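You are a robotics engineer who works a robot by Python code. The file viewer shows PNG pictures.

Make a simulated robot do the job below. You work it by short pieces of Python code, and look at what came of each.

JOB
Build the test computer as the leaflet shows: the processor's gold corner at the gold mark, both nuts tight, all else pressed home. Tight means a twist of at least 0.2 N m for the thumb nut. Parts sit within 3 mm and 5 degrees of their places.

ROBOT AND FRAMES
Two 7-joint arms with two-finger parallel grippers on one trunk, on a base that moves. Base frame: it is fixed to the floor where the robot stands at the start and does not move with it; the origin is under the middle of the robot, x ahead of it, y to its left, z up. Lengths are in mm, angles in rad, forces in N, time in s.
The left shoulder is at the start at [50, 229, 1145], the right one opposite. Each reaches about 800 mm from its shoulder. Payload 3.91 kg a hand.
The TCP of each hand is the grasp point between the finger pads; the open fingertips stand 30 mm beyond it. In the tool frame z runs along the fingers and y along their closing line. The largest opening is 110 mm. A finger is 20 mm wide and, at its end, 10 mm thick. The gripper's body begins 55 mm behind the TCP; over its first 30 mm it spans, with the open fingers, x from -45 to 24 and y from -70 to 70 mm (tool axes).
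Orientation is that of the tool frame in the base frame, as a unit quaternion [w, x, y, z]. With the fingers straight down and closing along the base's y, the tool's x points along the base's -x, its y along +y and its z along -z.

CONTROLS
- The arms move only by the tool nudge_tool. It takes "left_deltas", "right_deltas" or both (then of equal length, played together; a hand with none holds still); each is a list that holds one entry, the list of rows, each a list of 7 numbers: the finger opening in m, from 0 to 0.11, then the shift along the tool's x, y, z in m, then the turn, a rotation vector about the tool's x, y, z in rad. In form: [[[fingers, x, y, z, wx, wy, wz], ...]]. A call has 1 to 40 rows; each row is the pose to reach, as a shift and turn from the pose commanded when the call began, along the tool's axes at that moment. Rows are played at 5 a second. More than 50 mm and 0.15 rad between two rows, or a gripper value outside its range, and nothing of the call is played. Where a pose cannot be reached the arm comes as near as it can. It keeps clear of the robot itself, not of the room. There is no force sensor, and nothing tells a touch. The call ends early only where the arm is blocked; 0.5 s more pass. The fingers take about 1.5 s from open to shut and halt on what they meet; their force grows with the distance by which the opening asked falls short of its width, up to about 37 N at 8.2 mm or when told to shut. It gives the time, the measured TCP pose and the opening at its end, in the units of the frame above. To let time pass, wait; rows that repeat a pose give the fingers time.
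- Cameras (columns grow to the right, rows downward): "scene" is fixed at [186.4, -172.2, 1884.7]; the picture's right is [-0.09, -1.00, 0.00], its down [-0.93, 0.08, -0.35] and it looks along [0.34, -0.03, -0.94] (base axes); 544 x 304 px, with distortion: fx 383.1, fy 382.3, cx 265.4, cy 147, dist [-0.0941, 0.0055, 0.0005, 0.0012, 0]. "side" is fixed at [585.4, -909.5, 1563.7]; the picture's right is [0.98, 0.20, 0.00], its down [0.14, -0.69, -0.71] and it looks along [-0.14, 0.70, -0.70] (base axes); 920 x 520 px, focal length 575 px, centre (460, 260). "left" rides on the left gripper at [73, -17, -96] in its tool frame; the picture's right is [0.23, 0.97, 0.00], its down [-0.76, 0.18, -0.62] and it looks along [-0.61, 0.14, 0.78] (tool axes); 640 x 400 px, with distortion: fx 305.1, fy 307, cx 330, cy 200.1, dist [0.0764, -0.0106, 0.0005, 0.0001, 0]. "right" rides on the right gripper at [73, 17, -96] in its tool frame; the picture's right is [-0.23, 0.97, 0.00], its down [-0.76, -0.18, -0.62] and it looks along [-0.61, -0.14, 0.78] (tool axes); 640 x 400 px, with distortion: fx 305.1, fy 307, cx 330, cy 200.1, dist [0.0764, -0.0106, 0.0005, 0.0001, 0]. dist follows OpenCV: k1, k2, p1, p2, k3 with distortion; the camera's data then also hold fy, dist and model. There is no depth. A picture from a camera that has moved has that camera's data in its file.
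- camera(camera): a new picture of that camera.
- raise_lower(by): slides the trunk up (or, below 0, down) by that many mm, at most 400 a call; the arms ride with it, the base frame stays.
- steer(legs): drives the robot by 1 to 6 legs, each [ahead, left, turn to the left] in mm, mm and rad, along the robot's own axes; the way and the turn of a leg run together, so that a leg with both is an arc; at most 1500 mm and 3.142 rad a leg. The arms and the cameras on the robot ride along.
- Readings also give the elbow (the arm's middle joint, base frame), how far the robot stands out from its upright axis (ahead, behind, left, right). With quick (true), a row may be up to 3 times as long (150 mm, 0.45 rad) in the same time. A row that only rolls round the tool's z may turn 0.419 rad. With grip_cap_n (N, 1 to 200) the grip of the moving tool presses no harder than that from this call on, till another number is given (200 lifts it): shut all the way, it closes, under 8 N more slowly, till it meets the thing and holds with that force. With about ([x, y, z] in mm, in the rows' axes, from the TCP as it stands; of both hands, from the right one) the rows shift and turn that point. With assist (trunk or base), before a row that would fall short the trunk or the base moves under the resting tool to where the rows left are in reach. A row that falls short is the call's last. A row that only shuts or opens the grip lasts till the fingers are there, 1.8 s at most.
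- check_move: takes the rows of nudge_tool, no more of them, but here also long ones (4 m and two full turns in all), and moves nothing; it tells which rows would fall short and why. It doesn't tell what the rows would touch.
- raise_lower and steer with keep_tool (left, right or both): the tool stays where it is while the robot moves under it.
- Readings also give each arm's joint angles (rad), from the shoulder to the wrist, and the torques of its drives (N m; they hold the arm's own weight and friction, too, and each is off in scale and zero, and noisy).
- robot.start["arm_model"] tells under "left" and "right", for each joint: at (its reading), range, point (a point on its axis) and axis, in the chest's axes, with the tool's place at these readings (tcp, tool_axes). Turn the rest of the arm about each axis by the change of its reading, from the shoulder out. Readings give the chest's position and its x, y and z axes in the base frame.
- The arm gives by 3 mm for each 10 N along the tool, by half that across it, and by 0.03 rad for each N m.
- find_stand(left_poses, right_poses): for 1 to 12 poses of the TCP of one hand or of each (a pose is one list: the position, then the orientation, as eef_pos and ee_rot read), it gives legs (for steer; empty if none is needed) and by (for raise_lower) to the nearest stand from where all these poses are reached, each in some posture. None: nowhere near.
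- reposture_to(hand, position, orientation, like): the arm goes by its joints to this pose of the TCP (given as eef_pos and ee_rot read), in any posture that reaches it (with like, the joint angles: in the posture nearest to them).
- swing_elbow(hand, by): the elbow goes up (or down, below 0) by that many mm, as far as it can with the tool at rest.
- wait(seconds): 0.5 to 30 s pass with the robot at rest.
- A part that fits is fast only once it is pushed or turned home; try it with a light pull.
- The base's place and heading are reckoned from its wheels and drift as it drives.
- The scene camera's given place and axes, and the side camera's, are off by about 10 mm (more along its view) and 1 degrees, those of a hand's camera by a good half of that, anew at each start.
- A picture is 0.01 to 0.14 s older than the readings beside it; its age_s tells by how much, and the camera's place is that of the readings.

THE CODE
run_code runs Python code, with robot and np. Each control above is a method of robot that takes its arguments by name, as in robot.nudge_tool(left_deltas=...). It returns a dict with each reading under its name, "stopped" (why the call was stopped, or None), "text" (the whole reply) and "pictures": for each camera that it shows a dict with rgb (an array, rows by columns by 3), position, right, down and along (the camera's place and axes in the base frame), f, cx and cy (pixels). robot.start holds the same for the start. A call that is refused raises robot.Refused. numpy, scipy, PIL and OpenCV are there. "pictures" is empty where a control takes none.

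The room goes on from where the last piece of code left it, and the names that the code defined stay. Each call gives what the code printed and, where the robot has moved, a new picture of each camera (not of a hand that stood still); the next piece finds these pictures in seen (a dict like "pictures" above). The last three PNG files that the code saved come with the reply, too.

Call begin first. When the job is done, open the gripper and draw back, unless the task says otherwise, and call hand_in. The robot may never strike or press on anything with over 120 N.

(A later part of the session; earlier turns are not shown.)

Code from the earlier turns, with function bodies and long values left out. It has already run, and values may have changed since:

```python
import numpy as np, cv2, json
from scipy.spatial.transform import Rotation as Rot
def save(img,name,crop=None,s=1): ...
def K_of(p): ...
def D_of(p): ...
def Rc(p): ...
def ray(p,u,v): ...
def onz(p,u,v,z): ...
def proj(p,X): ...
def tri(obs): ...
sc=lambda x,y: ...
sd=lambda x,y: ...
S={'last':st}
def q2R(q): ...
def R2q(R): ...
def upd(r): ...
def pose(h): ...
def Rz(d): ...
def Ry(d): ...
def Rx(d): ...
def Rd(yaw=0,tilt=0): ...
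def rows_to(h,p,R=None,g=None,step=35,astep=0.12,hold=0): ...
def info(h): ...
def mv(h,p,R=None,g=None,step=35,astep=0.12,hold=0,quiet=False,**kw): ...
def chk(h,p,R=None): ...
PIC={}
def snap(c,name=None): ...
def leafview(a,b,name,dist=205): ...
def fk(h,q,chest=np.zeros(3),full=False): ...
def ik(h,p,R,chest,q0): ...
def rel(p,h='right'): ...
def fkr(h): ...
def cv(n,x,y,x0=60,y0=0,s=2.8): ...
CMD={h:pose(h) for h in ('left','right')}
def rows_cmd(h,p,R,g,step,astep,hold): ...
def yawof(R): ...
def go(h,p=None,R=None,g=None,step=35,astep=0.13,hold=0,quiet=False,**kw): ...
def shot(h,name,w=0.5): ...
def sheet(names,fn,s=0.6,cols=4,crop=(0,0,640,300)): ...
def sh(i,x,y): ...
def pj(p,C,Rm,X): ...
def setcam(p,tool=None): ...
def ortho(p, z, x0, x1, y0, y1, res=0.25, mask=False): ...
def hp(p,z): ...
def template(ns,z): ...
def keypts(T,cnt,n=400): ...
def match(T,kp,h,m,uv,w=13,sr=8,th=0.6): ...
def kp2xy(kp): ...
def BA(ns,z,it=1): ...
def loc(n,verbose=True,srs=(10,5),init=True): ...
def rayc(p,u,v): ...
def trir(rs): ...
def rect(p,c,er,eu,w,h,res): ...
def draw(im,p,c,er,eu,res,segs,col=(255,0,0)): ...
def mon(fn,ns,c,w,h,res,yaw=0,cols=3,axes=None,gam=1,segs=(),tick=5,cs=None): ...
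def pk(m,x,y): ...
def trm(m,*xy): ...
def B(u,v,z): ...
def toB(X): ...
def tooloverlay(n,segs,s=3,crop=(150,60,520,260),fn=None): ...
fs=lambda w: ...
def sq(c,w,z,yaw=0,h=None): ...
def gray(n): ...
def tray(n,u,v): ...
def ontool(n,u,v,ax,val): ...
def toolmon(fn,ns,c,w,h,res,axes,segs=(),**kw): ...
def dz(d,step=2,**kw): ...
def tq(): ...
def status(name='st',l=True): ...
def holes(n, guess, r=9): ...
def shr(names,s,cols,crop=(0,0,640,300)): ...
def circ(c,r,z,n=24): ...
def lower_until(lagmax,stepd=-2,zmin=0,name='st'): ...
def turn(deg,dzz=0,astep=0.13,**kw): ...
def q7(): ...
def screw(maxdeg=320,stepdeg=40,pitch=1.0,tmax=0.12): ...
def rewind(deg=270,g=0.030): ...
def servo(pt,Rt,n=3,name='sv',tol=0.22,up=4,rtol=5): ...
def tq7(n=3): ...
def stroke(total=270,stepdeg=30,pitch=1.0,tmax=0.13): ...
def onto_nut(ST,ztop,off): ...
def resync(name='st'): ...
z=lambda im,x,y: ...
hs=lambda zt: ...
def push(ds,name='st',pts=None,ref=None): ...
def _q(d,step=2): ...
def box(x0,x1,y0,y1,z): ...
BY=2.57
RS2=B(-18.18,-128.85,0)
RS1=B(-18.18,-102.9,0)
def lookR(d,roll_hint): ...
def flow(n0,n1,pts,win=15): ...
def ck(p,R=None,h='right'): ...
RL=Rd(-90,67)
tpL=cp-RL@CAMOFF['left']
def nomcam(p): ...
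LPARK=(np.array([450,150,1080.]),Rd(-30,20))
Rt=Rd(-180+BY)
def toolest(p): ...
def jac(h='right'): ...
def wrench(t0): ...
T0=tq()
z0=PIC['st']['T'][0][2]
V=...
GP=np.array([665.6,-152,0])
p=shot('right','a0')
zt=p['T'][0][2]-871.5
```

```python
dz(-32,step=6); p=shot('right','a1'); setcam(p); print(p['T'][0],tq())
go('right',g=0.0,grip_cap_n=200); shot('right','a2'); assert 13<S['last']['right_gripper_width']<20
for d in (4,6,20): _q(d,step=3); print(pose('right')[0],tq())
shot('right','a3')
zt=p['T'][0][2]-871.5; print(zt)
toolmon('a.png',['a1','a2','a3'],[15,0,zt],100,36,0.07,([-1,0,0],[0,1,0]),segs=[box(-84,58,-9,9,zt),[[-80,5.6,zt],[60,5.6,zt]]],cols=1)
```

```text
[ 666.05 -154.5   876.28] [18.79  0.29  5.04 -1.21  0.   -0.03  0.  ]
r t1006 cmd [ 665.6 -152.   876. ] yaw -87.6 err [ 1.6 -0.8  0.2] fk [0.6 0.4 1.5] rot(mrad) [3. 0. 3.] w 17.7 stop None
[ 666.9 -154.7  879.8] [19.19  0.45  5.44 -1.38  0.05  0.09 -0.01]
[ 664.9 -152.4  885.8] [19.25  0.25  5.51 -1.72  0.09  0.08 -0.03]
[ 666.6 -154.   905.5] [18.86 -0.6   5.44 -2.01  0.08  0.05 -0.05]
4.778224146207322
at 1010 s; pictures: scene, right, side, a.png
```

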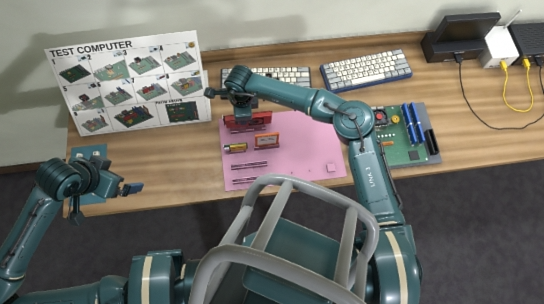

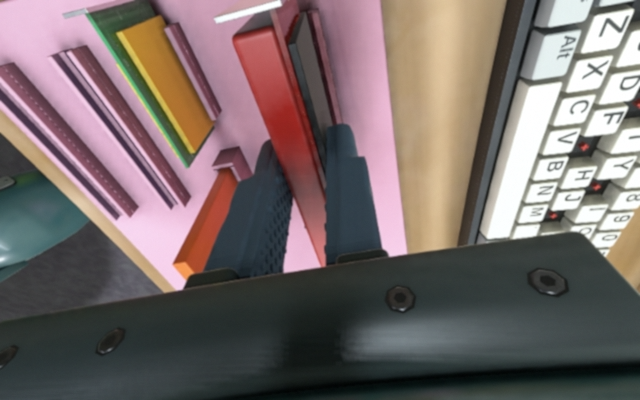

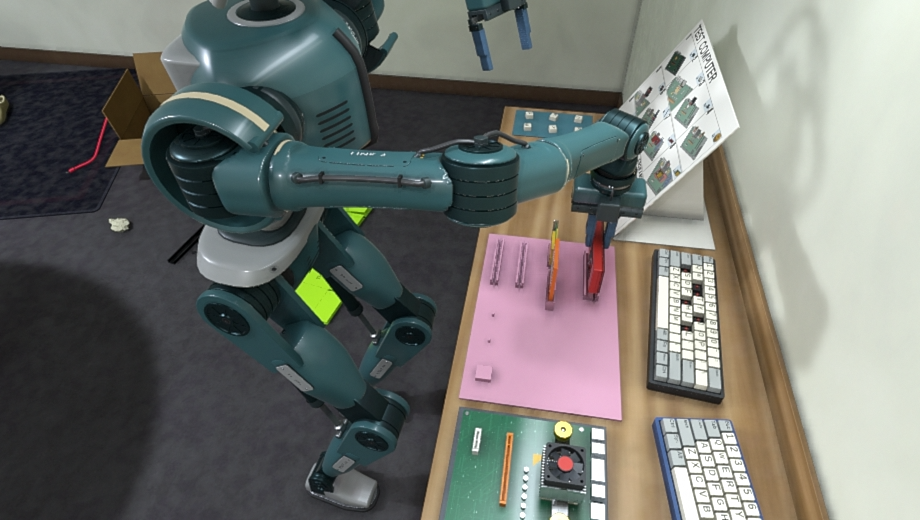

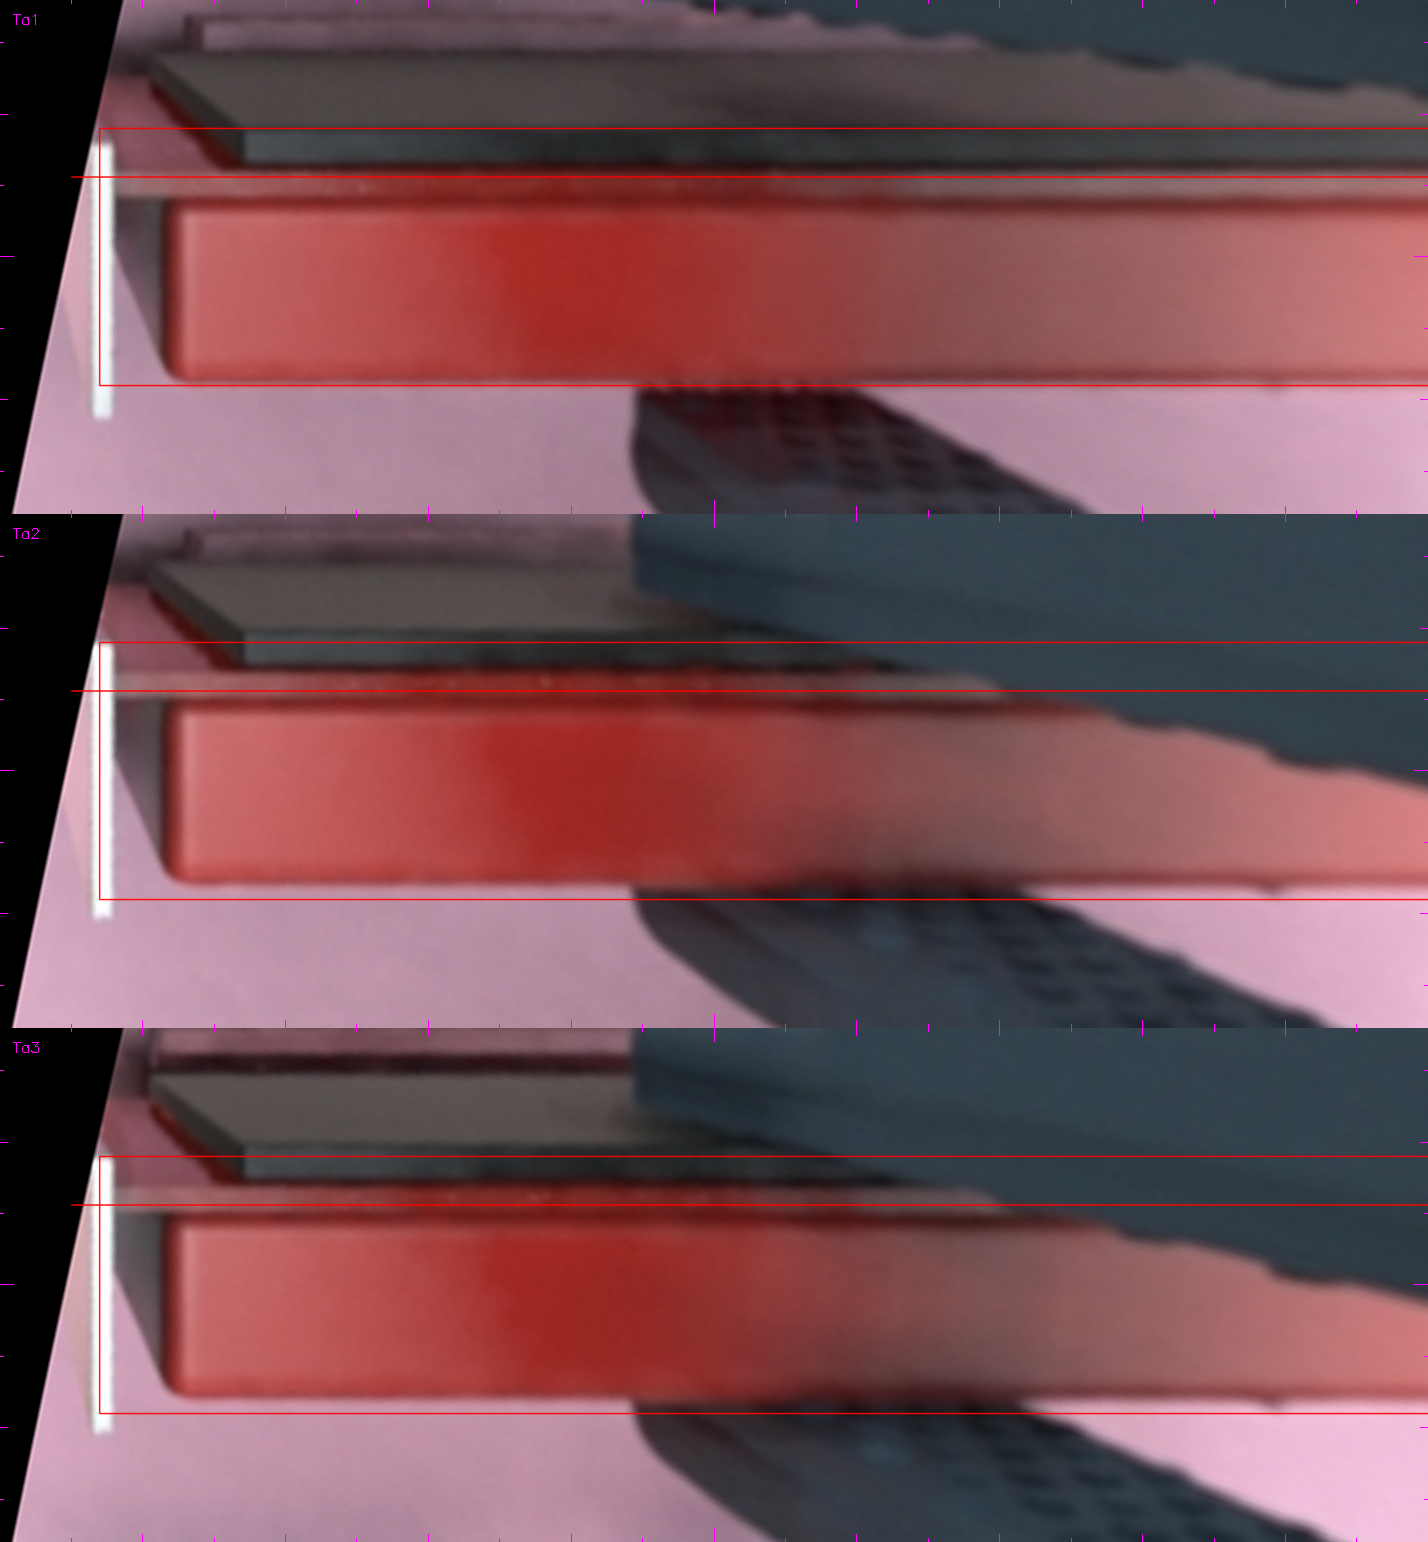

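```python
go('right',CMD['right'][0]*[1,1,0]+[0,0,1000],step=20,quiet=True)
go('right',[600,-290,1020],quiet=True)
go('right',[510,-290,1020],Rd(-180),quiet=True); shot('right','a4')
go('left',tpL,RL); p=shot('left','l1'); nomcam(p)
for n in ('l0','l1'): PIC[n]['C']=np.array(PIC[n]['position'])+[0,-9.8,0]
a,b=pose('right'); print(a)
mon('a.png',['l1'],np.array([510,-295.9,1020-42.])+[-10,0,0],170,90,0.11,axes=([-1,0,0],[0,0,1]),cols=1,gam=0.7)
```

```text
l t1019 cmd [ 517.  -181.9  994.7] yaw -90.0 err [0.1 0.4 0.1] fk [ 0.  -0.1 -2.4] rot(mrad) [ 0. -2. -7.] w 110.1 stop None
[ 510.5 -289.7 1019.7]
at 1020 s; pictures: scene, right, left, side, a.png
```

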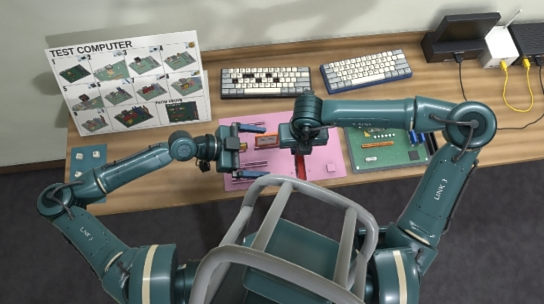

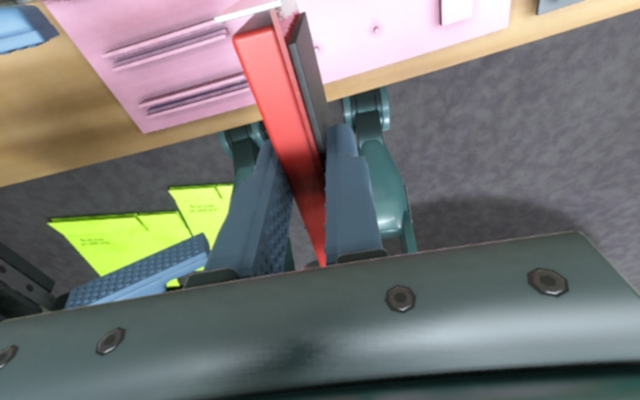

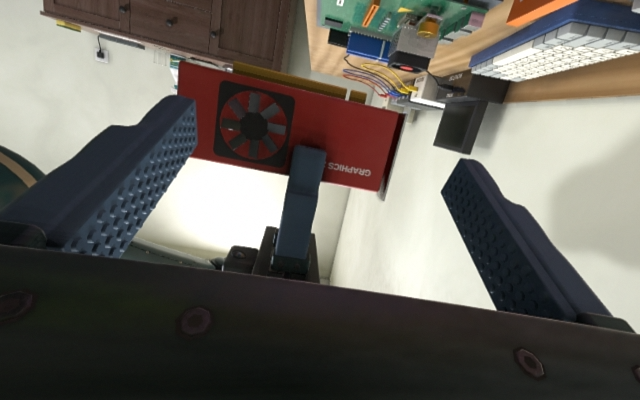

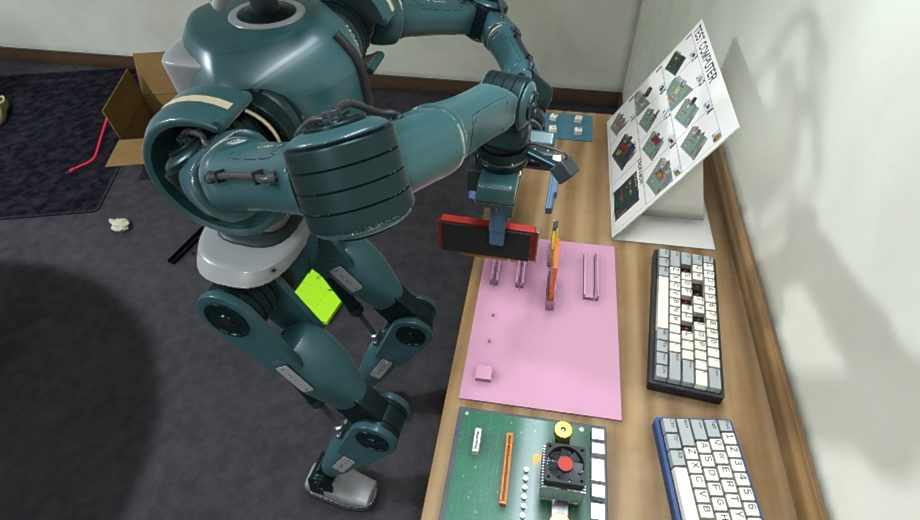

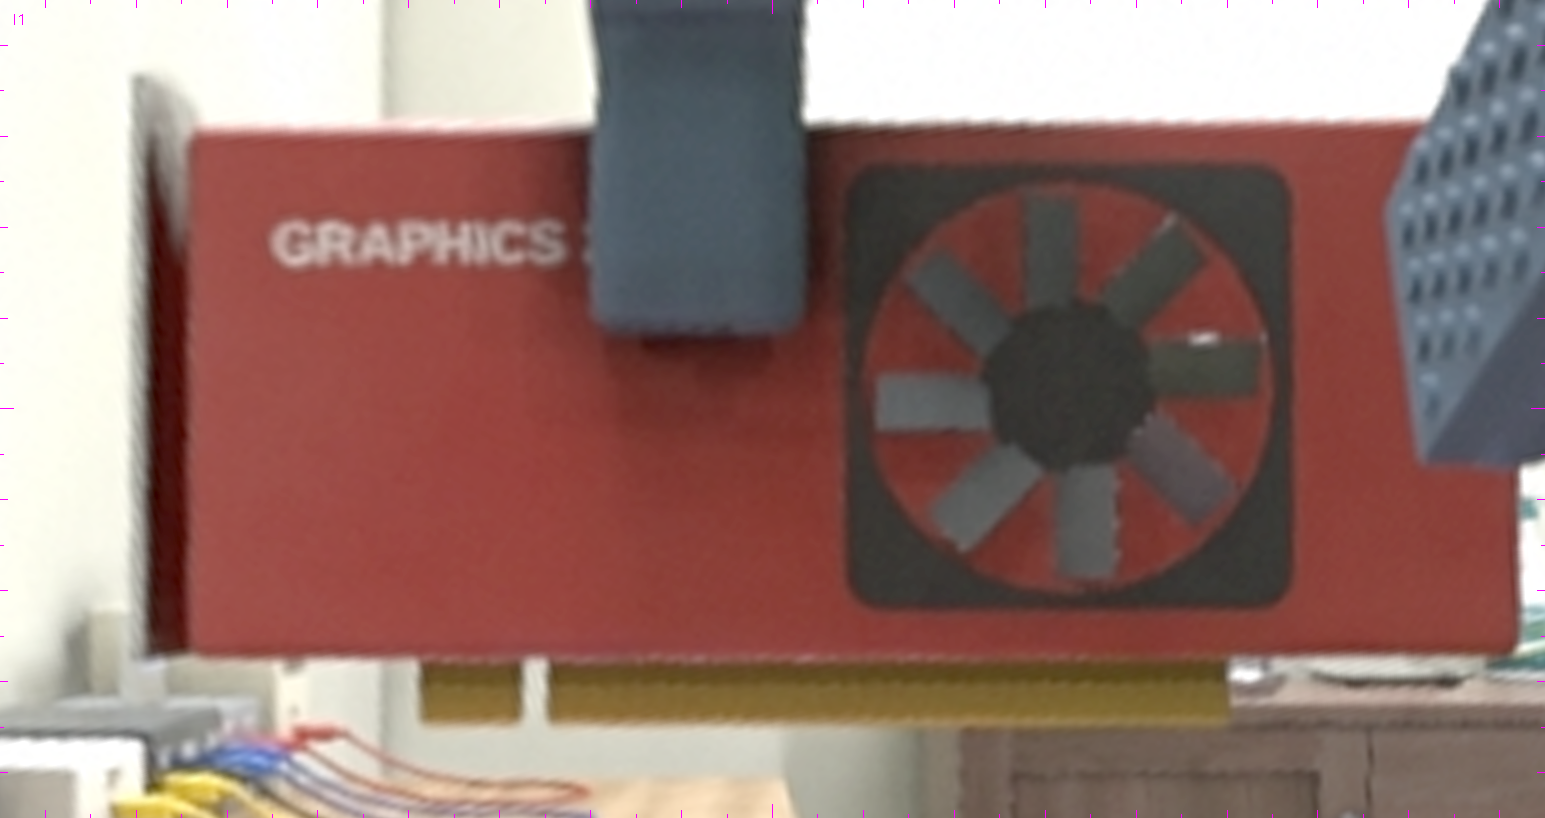

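```python
go('left',*LPARK,quiet=True)
def servo2(X,pp,Rt,n=4,name='sv',tol=0.25,up=4,rtol=5.5):
    # bring the point pp (tool frame) of the held part to X
    for i in range(n+1):
        shot('right',name); assert loc(name,verbose=False)
        a,b=PIC[name]['T']; e=np.array(X)-(a+b@pp); w=Rot.from_matrix(Rt@b.T).as_rotvec(); er=w*1000
        print(' servo err',e.round(2),er.round(1))
        rok=np.abs(er).max()<rtol
        if i==n or (np.linalg.norm(e[:2])<tol and abs(e[2])<1.5 and rok): return
        assert np.linalg.norm(e)<12
        if abs(e[2])<1.5: e[2]=0
        dR=np.eye(3) if rok else Rot.from_rotvec(0.6*w).as_matrix()
        e=e*[0.7,0.7,1]-(dR@b@pp-b@pp)
        go('right',CMD['right'][0]+e+[0,0,up],dR@CMD['right'][1],step=4,quiet=True); dz(-up)
def lower2(X,pp,lagmax,stepd,zmin):
    while CMD['right'][0][2]+stepd>=zmin:
        _q(stepd); p=shot('right','st'); ok=loc('st',verbose=False)
        a,b=p['T']; Y=a+b@pp
        print('cmd z %.1f'%CMD['right'][0][2],'tcp z %.2f'%a[2],'part off',(Rz(-BY)@(Y-X)).round(2),'lag %.2f'%(a[2]-CMD['right'][0][2]),'rot',(Rot.from_matrix(b@Rt.T).as_rotvec()*1000).round(1),'F',wrench(T0)[:3].round(1),'' if ok else 'NOVIS')
        if a[2]-CMD['right'][0][2]>lagmax: return True
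    return False
Rt=Rd(-90+BY); ppG=np.array([-12.7,5.9,69.0]); XG=B(-69.95,6.96,833)
pt=XG-Rt@ppG; print(pt)
go('right',[560,-420,1000],Rd(-90+BY-0.15),quiet=True)
go('right',pt*[1,1,0]+[0,0.3,985],quiet=True); upd(robot.wait(seconds=0.5))
go('right',pt+[0,0.3,7],step=10,quiet=True)
servo2(XG+[0,0,6],ppG,Rt); T0=tq()
print('in-hand',flow('a3','sv',[(218,20),(235,38),(303,13)]))
```

```text
[ 564.84 -546.16  902.  ]
 servo err [ 0.19  0.13 -0.48] [-1.  -1.3  5.2]
in-hand [[-0.41 -0.21]
 [ 1.44 -1.95]
 [62.23  7.94]]
at 1030 s; pictures: scene, right, left, side
```

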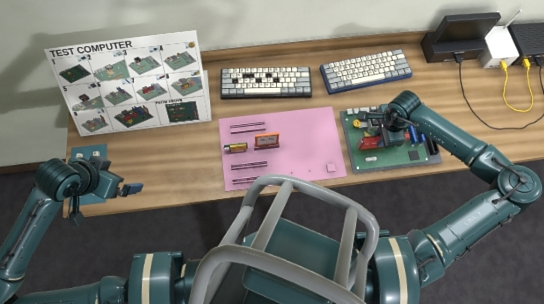

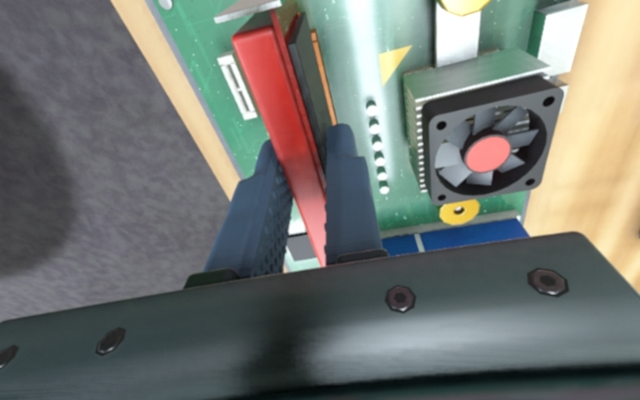

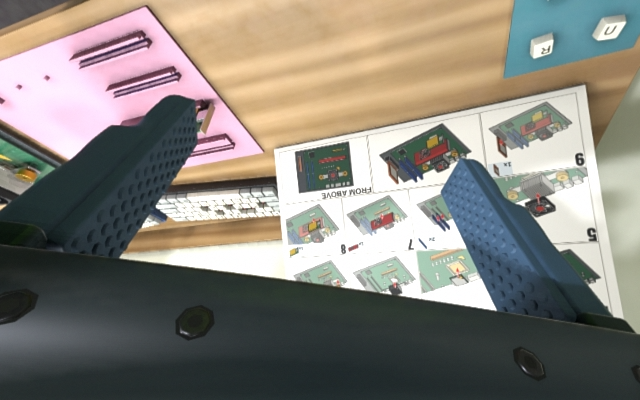

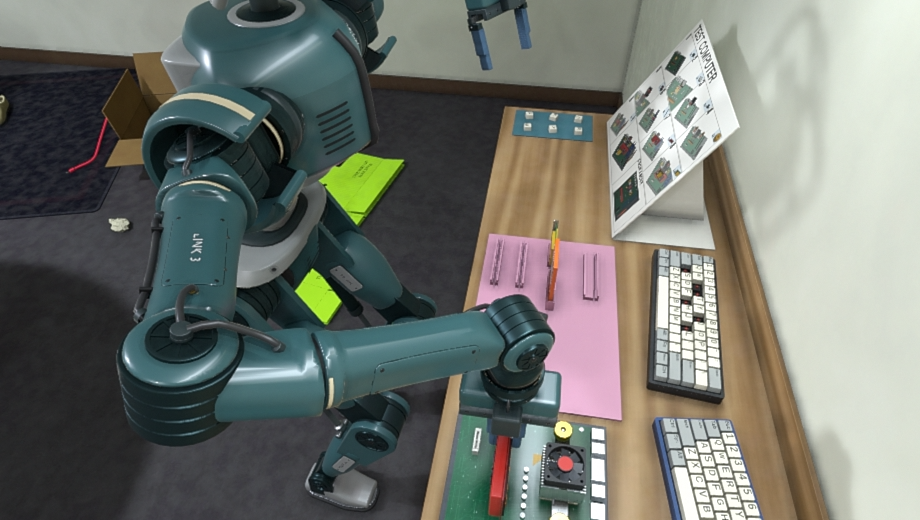

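```python
go('right',CMD['right'][0]+[0.1,0.1,3],Rz(0.25)@CMD['right'][1],quiet=True); dz(-3)
servo2(XG+[0,0,6],ppG,Rt,n=2,tol=0.35); T0=tq()
lower2(XG,ppG,2.5,-1.5,888)
toolmon('a.png',['a3','st'],[15,0,4.8],100,36,0.07,([-1,0,0],[0,1,0]),segs=[box(-84,58,-9,9,4.8),[[-80,5.9,4.8],[60,5.9,4.8]]],cols=1)
```

```text
servo err [-0.4  -0.18 -1.38] [-1.1 -0.7 -3.2]
 servo err [ 0.36  0.   -1.24] [-1.8 -0.9 -3.6]
 servo err [-0.87  0.15 -1.39] [-0.7 -1.3 -3.5]
cmd z 907.5 tcp z 907.90 part off [-0.06 -0.04  5.9 ] lag 0.40 rot [-0.7  1.4  2.8] F [ 1.5  1.  -0.5] 
cmd z 906.0 tcp z 906.25 part off [-0.03 -0.11  4.22] lag 0.25 rot [1.3 1.6 3.4] F [-1.2 -0.2 -0.3] 
cmd z 904.5 tcp z 904.66 part off [ 0.   -0.14  2.65] lag 0.16 rot [0.4 1.3 3.6] F [-0.5 -0.4  0.2] 
cmd z 903.0 tcp z 903.63 part off [ 0.11 -0.23  1.59] lag 0.63 rot [2.7 1.6 3.6] F [-0.2  0.4  0.3] 
cmd z 901.5 tcp z 901.79 part off [ 0.19 -0.05 -0.23] lag 0.29 rot [ 1.9 -0.4  1.9] F [-1.9  0.1 -2.9] 
cmd z 900.0 tcp z 901.14 part off [ 0.16 -0.07 -0.87] lag 1.14 rot [ 1.7 -1.1  0.4] F [-1.4  0.9 -4.7] 
cmd z 898.5 tcp z 900.72 part off [ 0.19 -0.19 -1.31] lag 2.22 rot [ 2.3 -0.4  0.6] F [ 0.4  0.3 -6.8] 
cmd z 897.0 tcp z 900.33 part off [ 0.2  -0.2  -1.67] lag 3.33 rot [-0.7  0.5  0.3] F [ 0.5  0.9 -8.2]
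at 1045 s; pictures: scene, right, side, a.png
```

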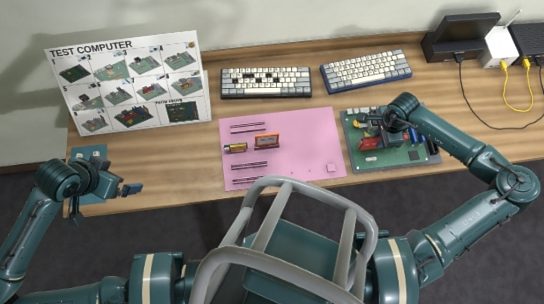

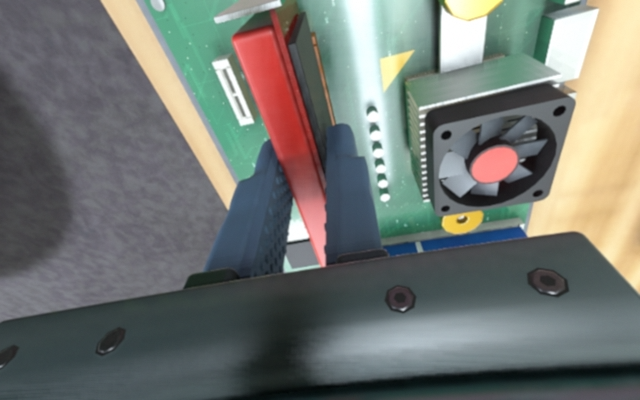

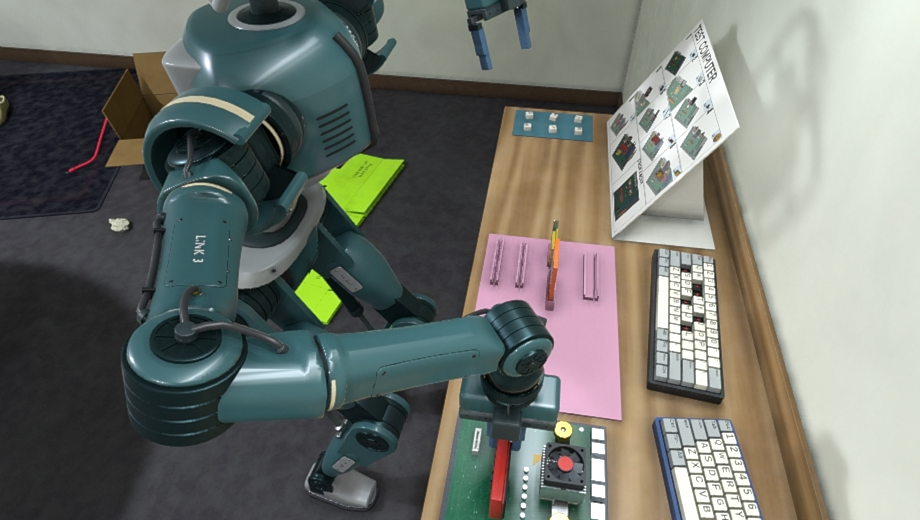

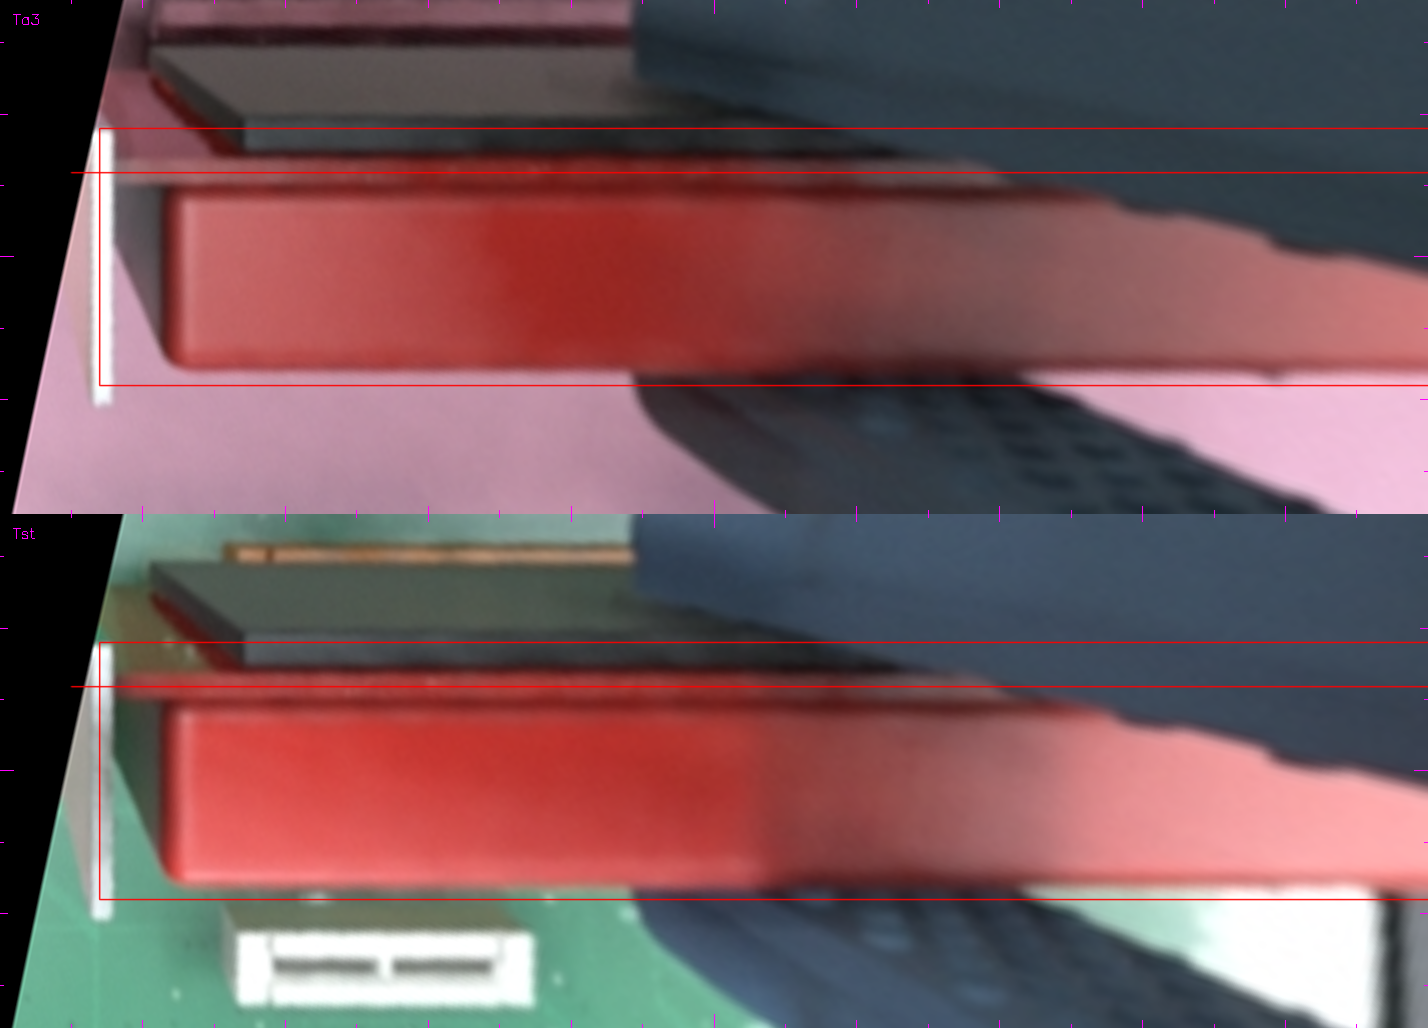

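```python
lower2(XG,ppG,13,-1.5,878)
toolmon('a.png',['a3','st'],[15,0,4.8],100,36,0.1,([-1,0,0],[0,1,0]),segs=[box(-84,58,-9,9,4.8),[[-80,5.9,4.8],[60,5.9,4.8]]],cols=1)
```

```text
cmd z 895.5 tcp z 899.64 part off [ 0.16 -0.18 -2.36] lag 4.14 rot [-0.1 -1.1  0.9] F [ 0.   0.5 -9.6] 
cmd z 894.0 tcp z 898.97 part off [ 0.13 -0.2  -3.05] lag 4.97 rot [ 2.8 -1.4  0.8] F [ -0.3  -1.5 -11.7] 
cmd z 892.5 tcp z 898.36 part off [ 0.14 -0.18 -3.62] lag 5.86 rot [-0.5 -1.3  0.9] F [  1.8   1.2 -14.1] 
cmd z 891.0 tcp z 895.54 part off [ 0.17 -0.3  -6.51] lag 4.54 rot [ 4.5 -1.4  0.9] F [  0.2  -0.7 -10.7] 
cmd z 889.5 tcp z 895.18 part off [ 0.17 -0.26 -6.84] lag 5.68 rot [ 2.1 -1.3  0.8] F [ -0.3  -1.4 -12.3] 
cmd z 888.0 tcp z 895.20 part off [ 0.17 -0.26 -6.82] lag 7.20 rot [ 2.3 -1.2  0.6] F [  2.2   2.3 -17.7] 
cmd z 886.5 tcp z 895.18 part off [ 0.19 -0.25 -6.84] lag 8.68 rot [ 2.1 -1.1  0.6] F [  2.8   2.8 -20.3] 
cmd z 885.0 tcp z 895.16 part off [ 0.19 -0.26 -6.85] lag 10.16 rot [ 2.  -1.6  0.5] F [  3.1   3.8 -24. ] 
cmd z 883.5 tcp z 895.18 part off [ 0.17 -0.25 -6.83] lag 11.68 rot [ 2.3 -2.   0.7] F [  4.2   4.4 -26.3] 
cmd z 882.0 tcp z 895.17 part off [ 0.21 -0.26 -6.84] lag 13.17 rot [ 2.2 -2.3  0.6] F [  5.5   5.5 -31.1]
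at 1054 s; pictures: scene, right, side, a.png
```

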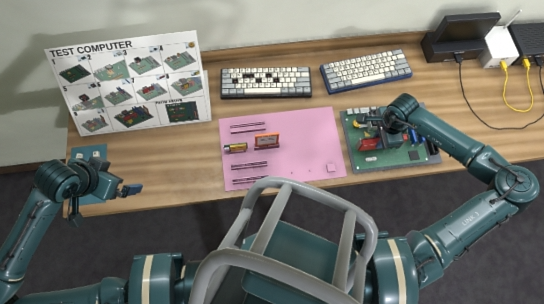

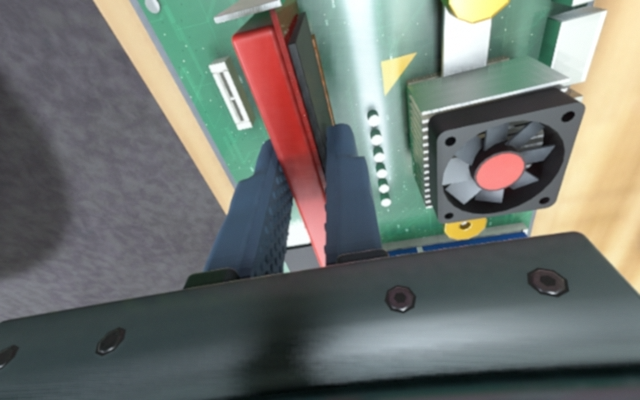

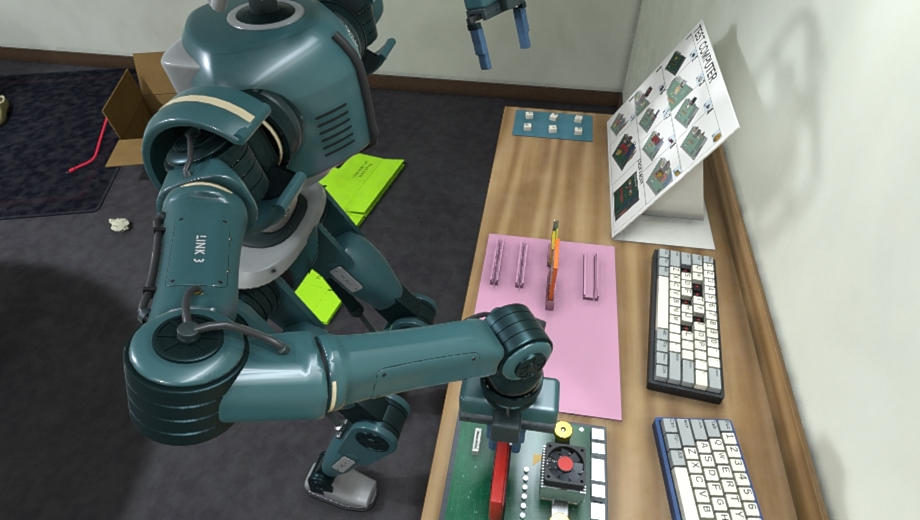

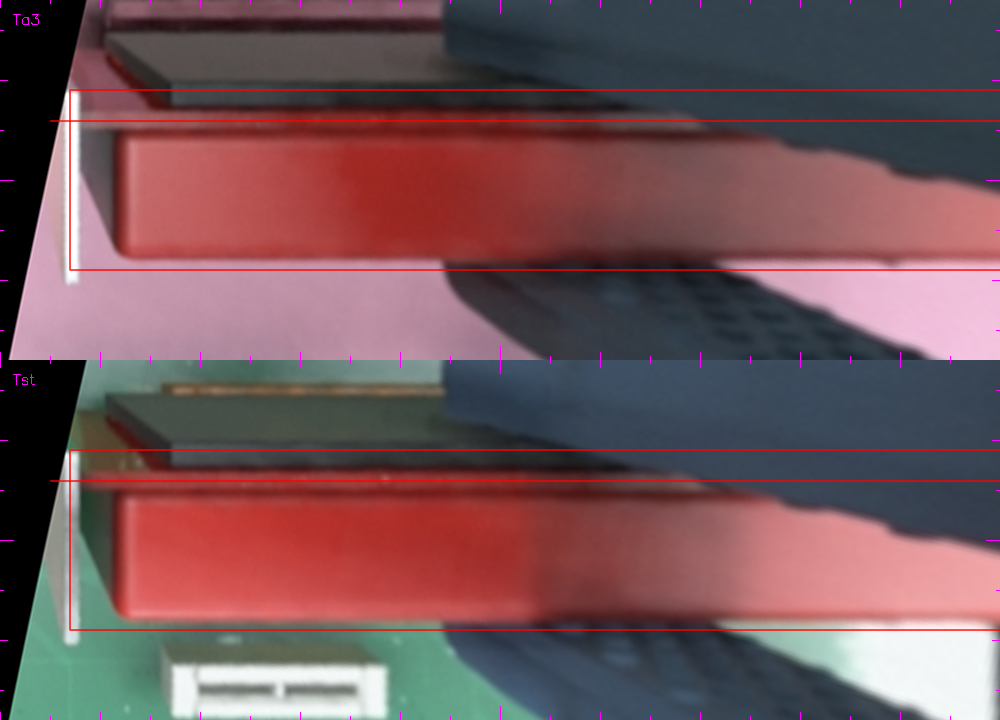

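```python
_q(12.8,step=3); push([1.5,2.0]); _q(-3.5)
go('right',g=0.030,quiet=True); dz(75,step=10); shot('right','k8'); loc('k8')
go('right',[560,-350,990],Rd(-87.4,-10),g=0.08,quiet=True)
V=[('i0',[570,-150,965],-87.4,-10),('i1',[570,-135,960],-180,-12),('i2',[590,-130,960],-250,-10)]
for n,p,y,t in V:
    if ck(p,Rd(y,t)): go('right',p,Rd(y,t),quiet=True); shot('right',n); setcam(PIC[n])
mon('a.png',['i0','i1','i2','g6'],[598,-120,860],100,44,0.13,2.6,cols=2)
```

```text
cmd z 896.3 tcp [ 565.02 -546.57  895.19] vis lag [ 0.11 -0.69 -1.11] tilt [-0.5  2.1] yaw -87.37 w 17.6 tq [12.64 -3.69  6.84 -0.37 -0.09  0.22 -0.14]
cmd z 898.3 tcp [ 565.16 -546.5   895.15] vis lag [ 0.25 -0.62 -3.15] tilt [-2.5  1.1] yaw -87.35 w 17.6 tq [14.94 -3.93  8.26 -1.02 -0.24  0.26 -0.08]
k8 n 28 res 0.09 tcp [ 565.05 -547.52  969.08] -cmd [ 0.14 -1.64 -0.72] rot [ 3.3  1.9 -0.6]
every row is in reach
every row is in reach
every row is in reach
at 1072 s; pictures: scene, right, side, a.png
```

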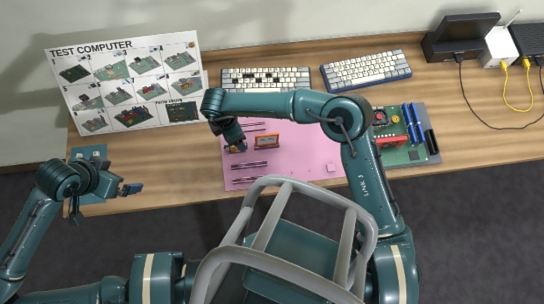

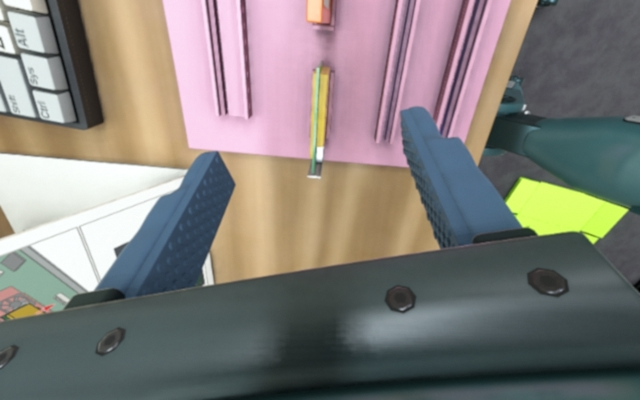

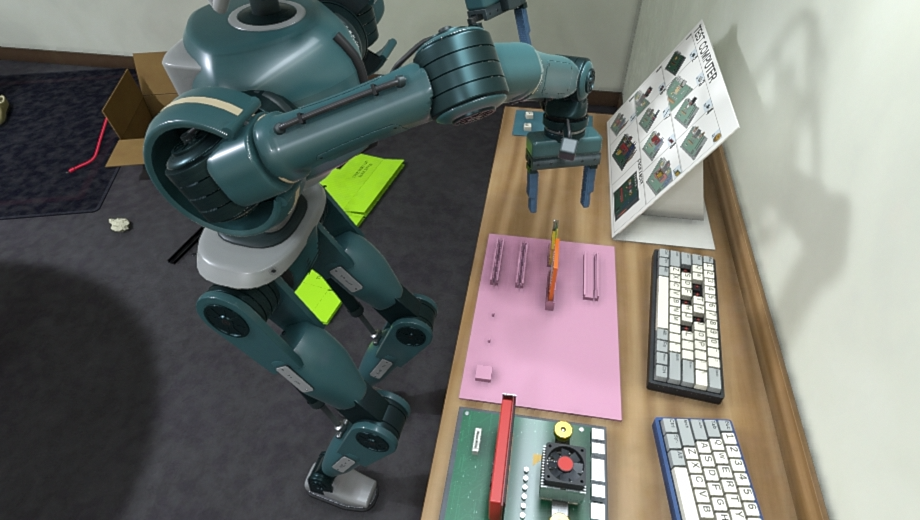

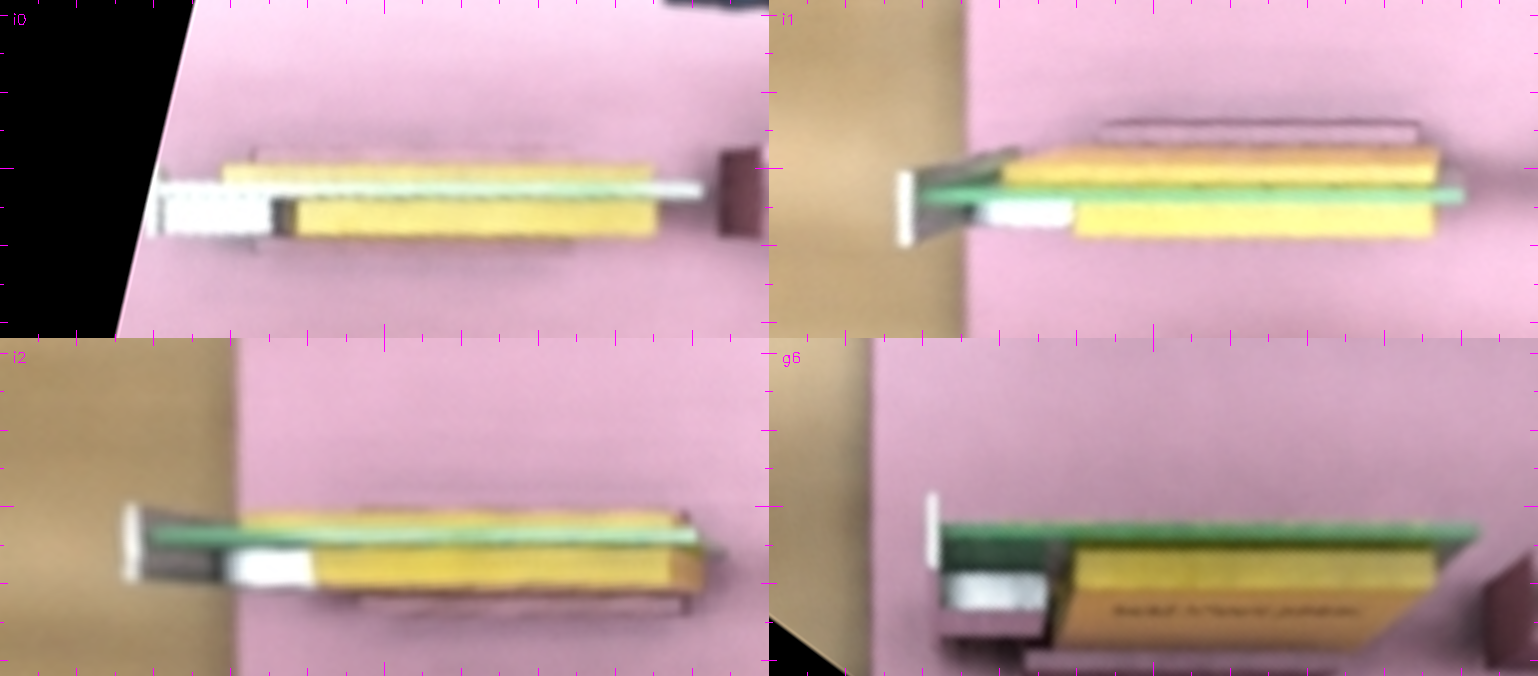

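```python
import inspect
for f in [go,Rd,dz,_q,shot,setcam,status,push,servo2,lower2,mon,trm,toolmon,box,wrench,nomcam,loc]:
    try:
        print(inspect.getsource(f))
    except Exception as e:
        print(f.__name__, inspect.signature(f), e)
print(CMD['right'][0], tpL, LPARK[0])
trm('a',(702,190),(1464,196),(697,536),(1478,527))
trm('a',(657,236),(1435,237),(672,589),(1436,588))
trm('a',(905,208),(131,543),(932,530))
save('leaf3.png',PIC['leaf3']['rgb']) if 'leaf3' in PIC else None
print(list(PIC.keys()))
```

```text
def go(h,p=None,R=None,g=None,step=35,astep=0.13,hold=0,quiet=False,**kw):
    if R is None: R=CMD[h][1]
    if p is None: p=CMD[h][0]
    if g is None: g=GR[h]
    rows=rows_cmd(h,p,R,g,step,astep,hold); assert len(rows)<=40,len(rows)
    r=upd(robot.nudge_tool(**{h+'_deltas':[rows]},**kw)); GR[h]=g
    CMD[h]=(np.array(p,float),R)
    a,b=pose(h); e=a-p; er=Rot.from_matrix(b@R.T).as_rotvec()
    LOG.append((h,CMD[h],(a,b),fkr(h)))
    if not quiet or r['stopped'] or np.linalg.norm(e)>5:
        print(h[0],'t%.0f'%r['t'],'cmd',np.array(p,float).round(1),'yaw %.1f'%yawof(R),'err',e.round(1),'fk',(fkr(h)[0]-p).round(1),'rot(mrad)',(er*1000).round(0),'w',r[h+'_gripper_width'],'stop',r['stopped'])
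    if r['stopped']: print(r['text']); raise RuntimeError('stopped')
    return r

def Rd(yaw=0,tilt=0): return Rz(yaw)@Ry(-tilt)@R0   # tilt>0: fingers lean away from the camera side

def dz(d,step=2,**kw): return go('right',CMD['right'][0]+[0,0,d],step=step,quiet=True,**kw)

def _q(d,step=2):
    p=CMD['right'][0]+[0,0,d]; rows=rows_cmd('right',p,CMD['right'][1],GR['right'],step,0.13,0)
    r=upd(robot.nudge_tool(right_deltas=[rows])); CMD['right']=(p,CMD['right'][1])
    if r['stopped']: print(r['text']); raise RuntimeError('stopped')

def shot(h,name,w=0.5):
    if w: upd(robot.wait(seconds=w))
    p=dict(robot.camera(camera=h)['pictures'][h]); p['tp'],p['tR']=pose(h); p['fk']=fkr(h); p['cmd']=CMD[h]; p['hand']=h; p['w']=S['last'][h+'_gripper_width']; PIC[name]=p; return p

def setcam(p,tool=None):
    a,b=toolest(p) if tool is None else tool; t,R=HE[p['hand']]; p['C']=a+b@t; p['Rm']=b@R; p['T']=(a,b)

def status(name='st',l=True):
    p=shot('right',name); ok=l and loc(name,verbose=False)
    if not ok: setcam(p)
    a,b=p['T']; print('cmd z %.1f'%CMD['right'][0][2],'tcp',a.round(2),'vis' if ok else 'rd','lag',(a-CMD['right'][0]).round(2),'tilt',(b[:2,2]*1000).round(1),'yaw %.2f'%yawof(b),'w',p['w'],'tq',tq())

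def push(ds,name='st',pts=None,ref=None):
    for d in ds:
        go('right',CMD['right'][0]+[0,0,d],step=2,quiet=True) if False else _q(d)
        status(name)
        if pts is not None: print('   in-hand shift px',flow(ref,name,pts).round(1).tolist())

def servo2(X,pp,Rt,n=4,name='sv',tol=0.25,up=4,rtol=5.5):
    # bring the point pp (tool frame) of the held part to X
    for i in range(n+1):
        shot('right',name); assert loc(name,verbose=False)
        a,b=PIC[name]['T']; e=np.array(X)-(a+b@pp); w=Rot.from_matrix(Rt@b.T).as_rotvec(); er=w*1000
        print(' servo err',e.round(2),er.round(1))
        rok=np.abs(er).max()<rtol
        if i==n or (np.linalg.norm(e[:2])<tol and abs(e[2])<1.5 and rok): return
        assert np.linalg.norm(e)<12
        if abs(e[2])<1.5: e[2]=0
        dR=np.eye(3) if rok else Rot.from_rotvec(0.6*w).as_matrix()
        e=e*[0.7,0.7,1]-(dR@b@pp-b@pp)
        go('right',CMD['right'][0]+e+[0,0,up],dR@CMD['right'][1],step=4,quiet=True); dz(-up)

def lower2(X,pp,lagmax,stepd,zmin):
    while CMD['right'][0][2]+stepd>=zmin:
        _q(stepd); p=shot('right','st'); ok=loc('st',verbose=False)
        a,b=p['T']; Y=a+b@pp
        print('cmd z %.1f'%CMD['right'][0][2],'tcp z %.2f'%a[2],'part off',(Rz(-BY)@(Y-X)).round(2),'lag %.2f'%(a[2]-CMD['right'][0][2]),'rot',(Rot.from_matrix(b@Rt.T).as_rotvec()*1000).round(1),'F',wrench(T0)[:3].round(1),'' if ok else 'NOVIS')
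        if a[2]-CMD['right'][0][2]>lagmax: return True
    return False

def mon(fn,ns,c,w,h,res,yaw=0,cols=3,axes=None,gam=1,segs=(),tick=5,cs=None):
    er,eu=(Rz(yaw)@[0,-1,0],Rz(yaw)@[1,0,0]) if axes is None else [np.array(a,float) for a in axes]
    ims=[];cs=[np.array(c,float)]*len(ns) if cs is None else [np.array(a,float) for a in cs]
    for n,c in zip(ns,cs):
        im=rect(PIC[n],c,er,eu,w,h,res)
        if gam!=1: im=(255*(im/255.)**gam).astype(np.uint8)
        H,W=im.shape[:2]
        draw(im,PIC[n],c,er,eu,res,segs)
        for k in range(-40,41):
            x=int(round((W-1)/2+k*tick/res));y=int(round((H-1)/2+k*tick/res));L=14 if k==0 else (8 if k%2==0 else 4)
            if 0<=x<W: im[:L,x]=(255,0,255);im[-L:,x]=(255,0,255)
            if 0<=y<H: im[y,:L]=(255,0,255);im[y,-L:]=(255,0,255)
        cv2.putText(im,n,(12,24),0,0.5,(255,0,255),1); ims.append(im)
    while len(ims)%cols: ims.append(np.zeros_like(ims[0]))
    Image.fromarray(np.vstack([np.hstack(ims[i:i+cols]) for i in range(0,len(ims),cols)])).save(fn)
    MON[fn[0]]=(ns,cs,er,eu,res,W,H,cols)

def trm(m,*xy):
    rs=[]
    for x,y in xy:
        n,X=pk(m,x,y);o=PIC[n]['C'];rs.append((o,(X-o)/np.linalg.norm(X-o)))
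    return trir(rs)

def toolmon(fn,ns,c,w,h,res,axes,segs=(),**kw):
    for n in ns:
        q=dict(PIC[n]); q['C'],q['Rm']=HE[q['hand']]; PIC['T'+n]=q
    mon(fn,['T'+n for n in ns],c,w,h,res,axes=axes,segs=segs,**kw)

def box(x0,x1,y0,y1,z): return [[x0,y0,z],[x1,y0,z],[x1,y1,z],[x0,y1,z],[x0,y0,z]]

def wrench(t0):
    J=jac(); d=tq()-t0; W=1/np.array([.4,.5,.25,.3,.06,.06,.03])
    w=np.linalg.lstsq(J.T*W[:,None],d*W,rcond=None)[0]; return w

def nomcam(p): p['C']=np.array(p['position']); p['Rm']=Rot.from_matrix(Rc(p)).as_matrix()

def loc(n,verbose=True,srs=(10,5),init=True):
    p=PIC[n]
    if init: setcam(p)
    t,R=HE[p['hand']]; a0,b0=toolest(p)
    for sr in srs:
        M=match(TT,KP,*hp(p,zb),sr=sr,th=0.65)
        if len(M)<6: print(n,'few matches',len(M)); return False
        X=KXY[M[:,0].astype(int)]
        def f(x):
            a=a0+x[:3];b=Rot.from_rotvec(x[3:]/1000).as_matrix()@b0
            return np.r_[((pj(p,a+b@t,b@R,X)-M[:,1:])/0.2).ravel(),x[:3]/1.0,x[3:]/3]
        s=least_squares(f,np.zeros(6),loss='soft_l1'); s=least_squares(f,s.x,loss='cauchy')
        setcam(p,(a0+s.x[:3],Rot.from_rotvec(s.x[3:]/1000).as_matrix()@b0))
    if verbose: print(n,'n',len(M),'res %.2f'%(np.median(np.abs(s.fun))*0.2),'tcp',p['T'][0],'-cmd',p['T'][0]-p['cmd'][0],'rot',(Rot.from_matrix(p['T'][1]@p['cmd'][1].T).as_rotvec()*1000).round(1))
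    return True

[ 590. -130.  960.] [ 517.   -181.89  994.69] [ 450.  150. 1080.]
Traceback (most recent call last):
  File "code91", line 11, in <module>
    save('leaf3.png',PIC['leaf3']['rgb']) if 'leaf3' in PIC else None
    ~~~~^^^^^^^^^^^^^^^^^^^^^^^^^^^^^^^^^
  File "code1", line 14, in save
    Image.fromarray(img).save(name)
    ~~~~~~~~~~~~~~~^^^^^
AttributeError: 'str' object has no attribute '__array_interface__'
at 1072 s; pictures: none, as the robot has not moved
```

```python
print(trm('a',(702,190),(1464,196),(697,536),(1478,527)))
print(trm('a',(657,236),(1435,237),(672,589),(1436,588)))
print(trm('a',(905,208),(131,543),(932,530)))
print(list(PIC.keys()))
save(PIC['leaf3']['rgb'],'leaf3.png')
mon('a.png',['i0','i1','i2','g6'],[598,-120,860],100,44,0.13,cols=2)
```

```text
(array([ 596.45, -160.93,  862.66]), [0.64, 0.4, 0.62, 0.5])
(array([ 590.04, -157.35,  856.65]), [0.97, 0.48, 0.98, 0.87])
(array([591.75, -91.13, 867.68]), [0.72, 0.29, 0.6])
['leaf0', 'leaf1', 'leaf2', 'leaf3', 'b0', 'b1', 'b2', 'c0', 'c1', 'c2', 'c3', 'c4', 'c5', 'c6', 'c7', 'c8', 'c9', 'c10', 'c11', 'c12', 'c13', 'd0', 'd1', 'd2', 'd3', 'd4', 'd5', 'd6', 'd7', 'm0', 'm1', 'm2', 'm3', 'm4', 'm5', 'f60', 'f20', 'f0', 'p0', 'p1', 'p2', 'p3', 'p4', 't', 'g0', 'g1', 'g2', 's0', 'Tg2', 'Ts0', 'sv', 'st', 's1', 's2', 's3', 's4', 'h0', 'h1', 'h2', 'h3', 'h4', 'h5', 'h6', 'h7', 'Th6', 'Th7', 'k0', 'n0', 'n1', 'n2', 'r0', 'r1', 'r2', 'r3', 'a0', 'Ta0', 'a1', 'a2', 'a3', 'Ta1', 'Ta2', 'Ta3', 'k1', 'k2', 'k3', 'u0', 'k4', 'k5', 'k6', 'v0', 'v1', 'k7', 'e0', 'e1', 'e2', 'ref', 'w0', 'l0', 'g3', 'g4', 'g5', 'g6', 'a4', 'l1', 'Tst', 'k8', 'i0', 'i1', 'i2']
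at 1072 s; pictures: leaf3.png, a.png
```

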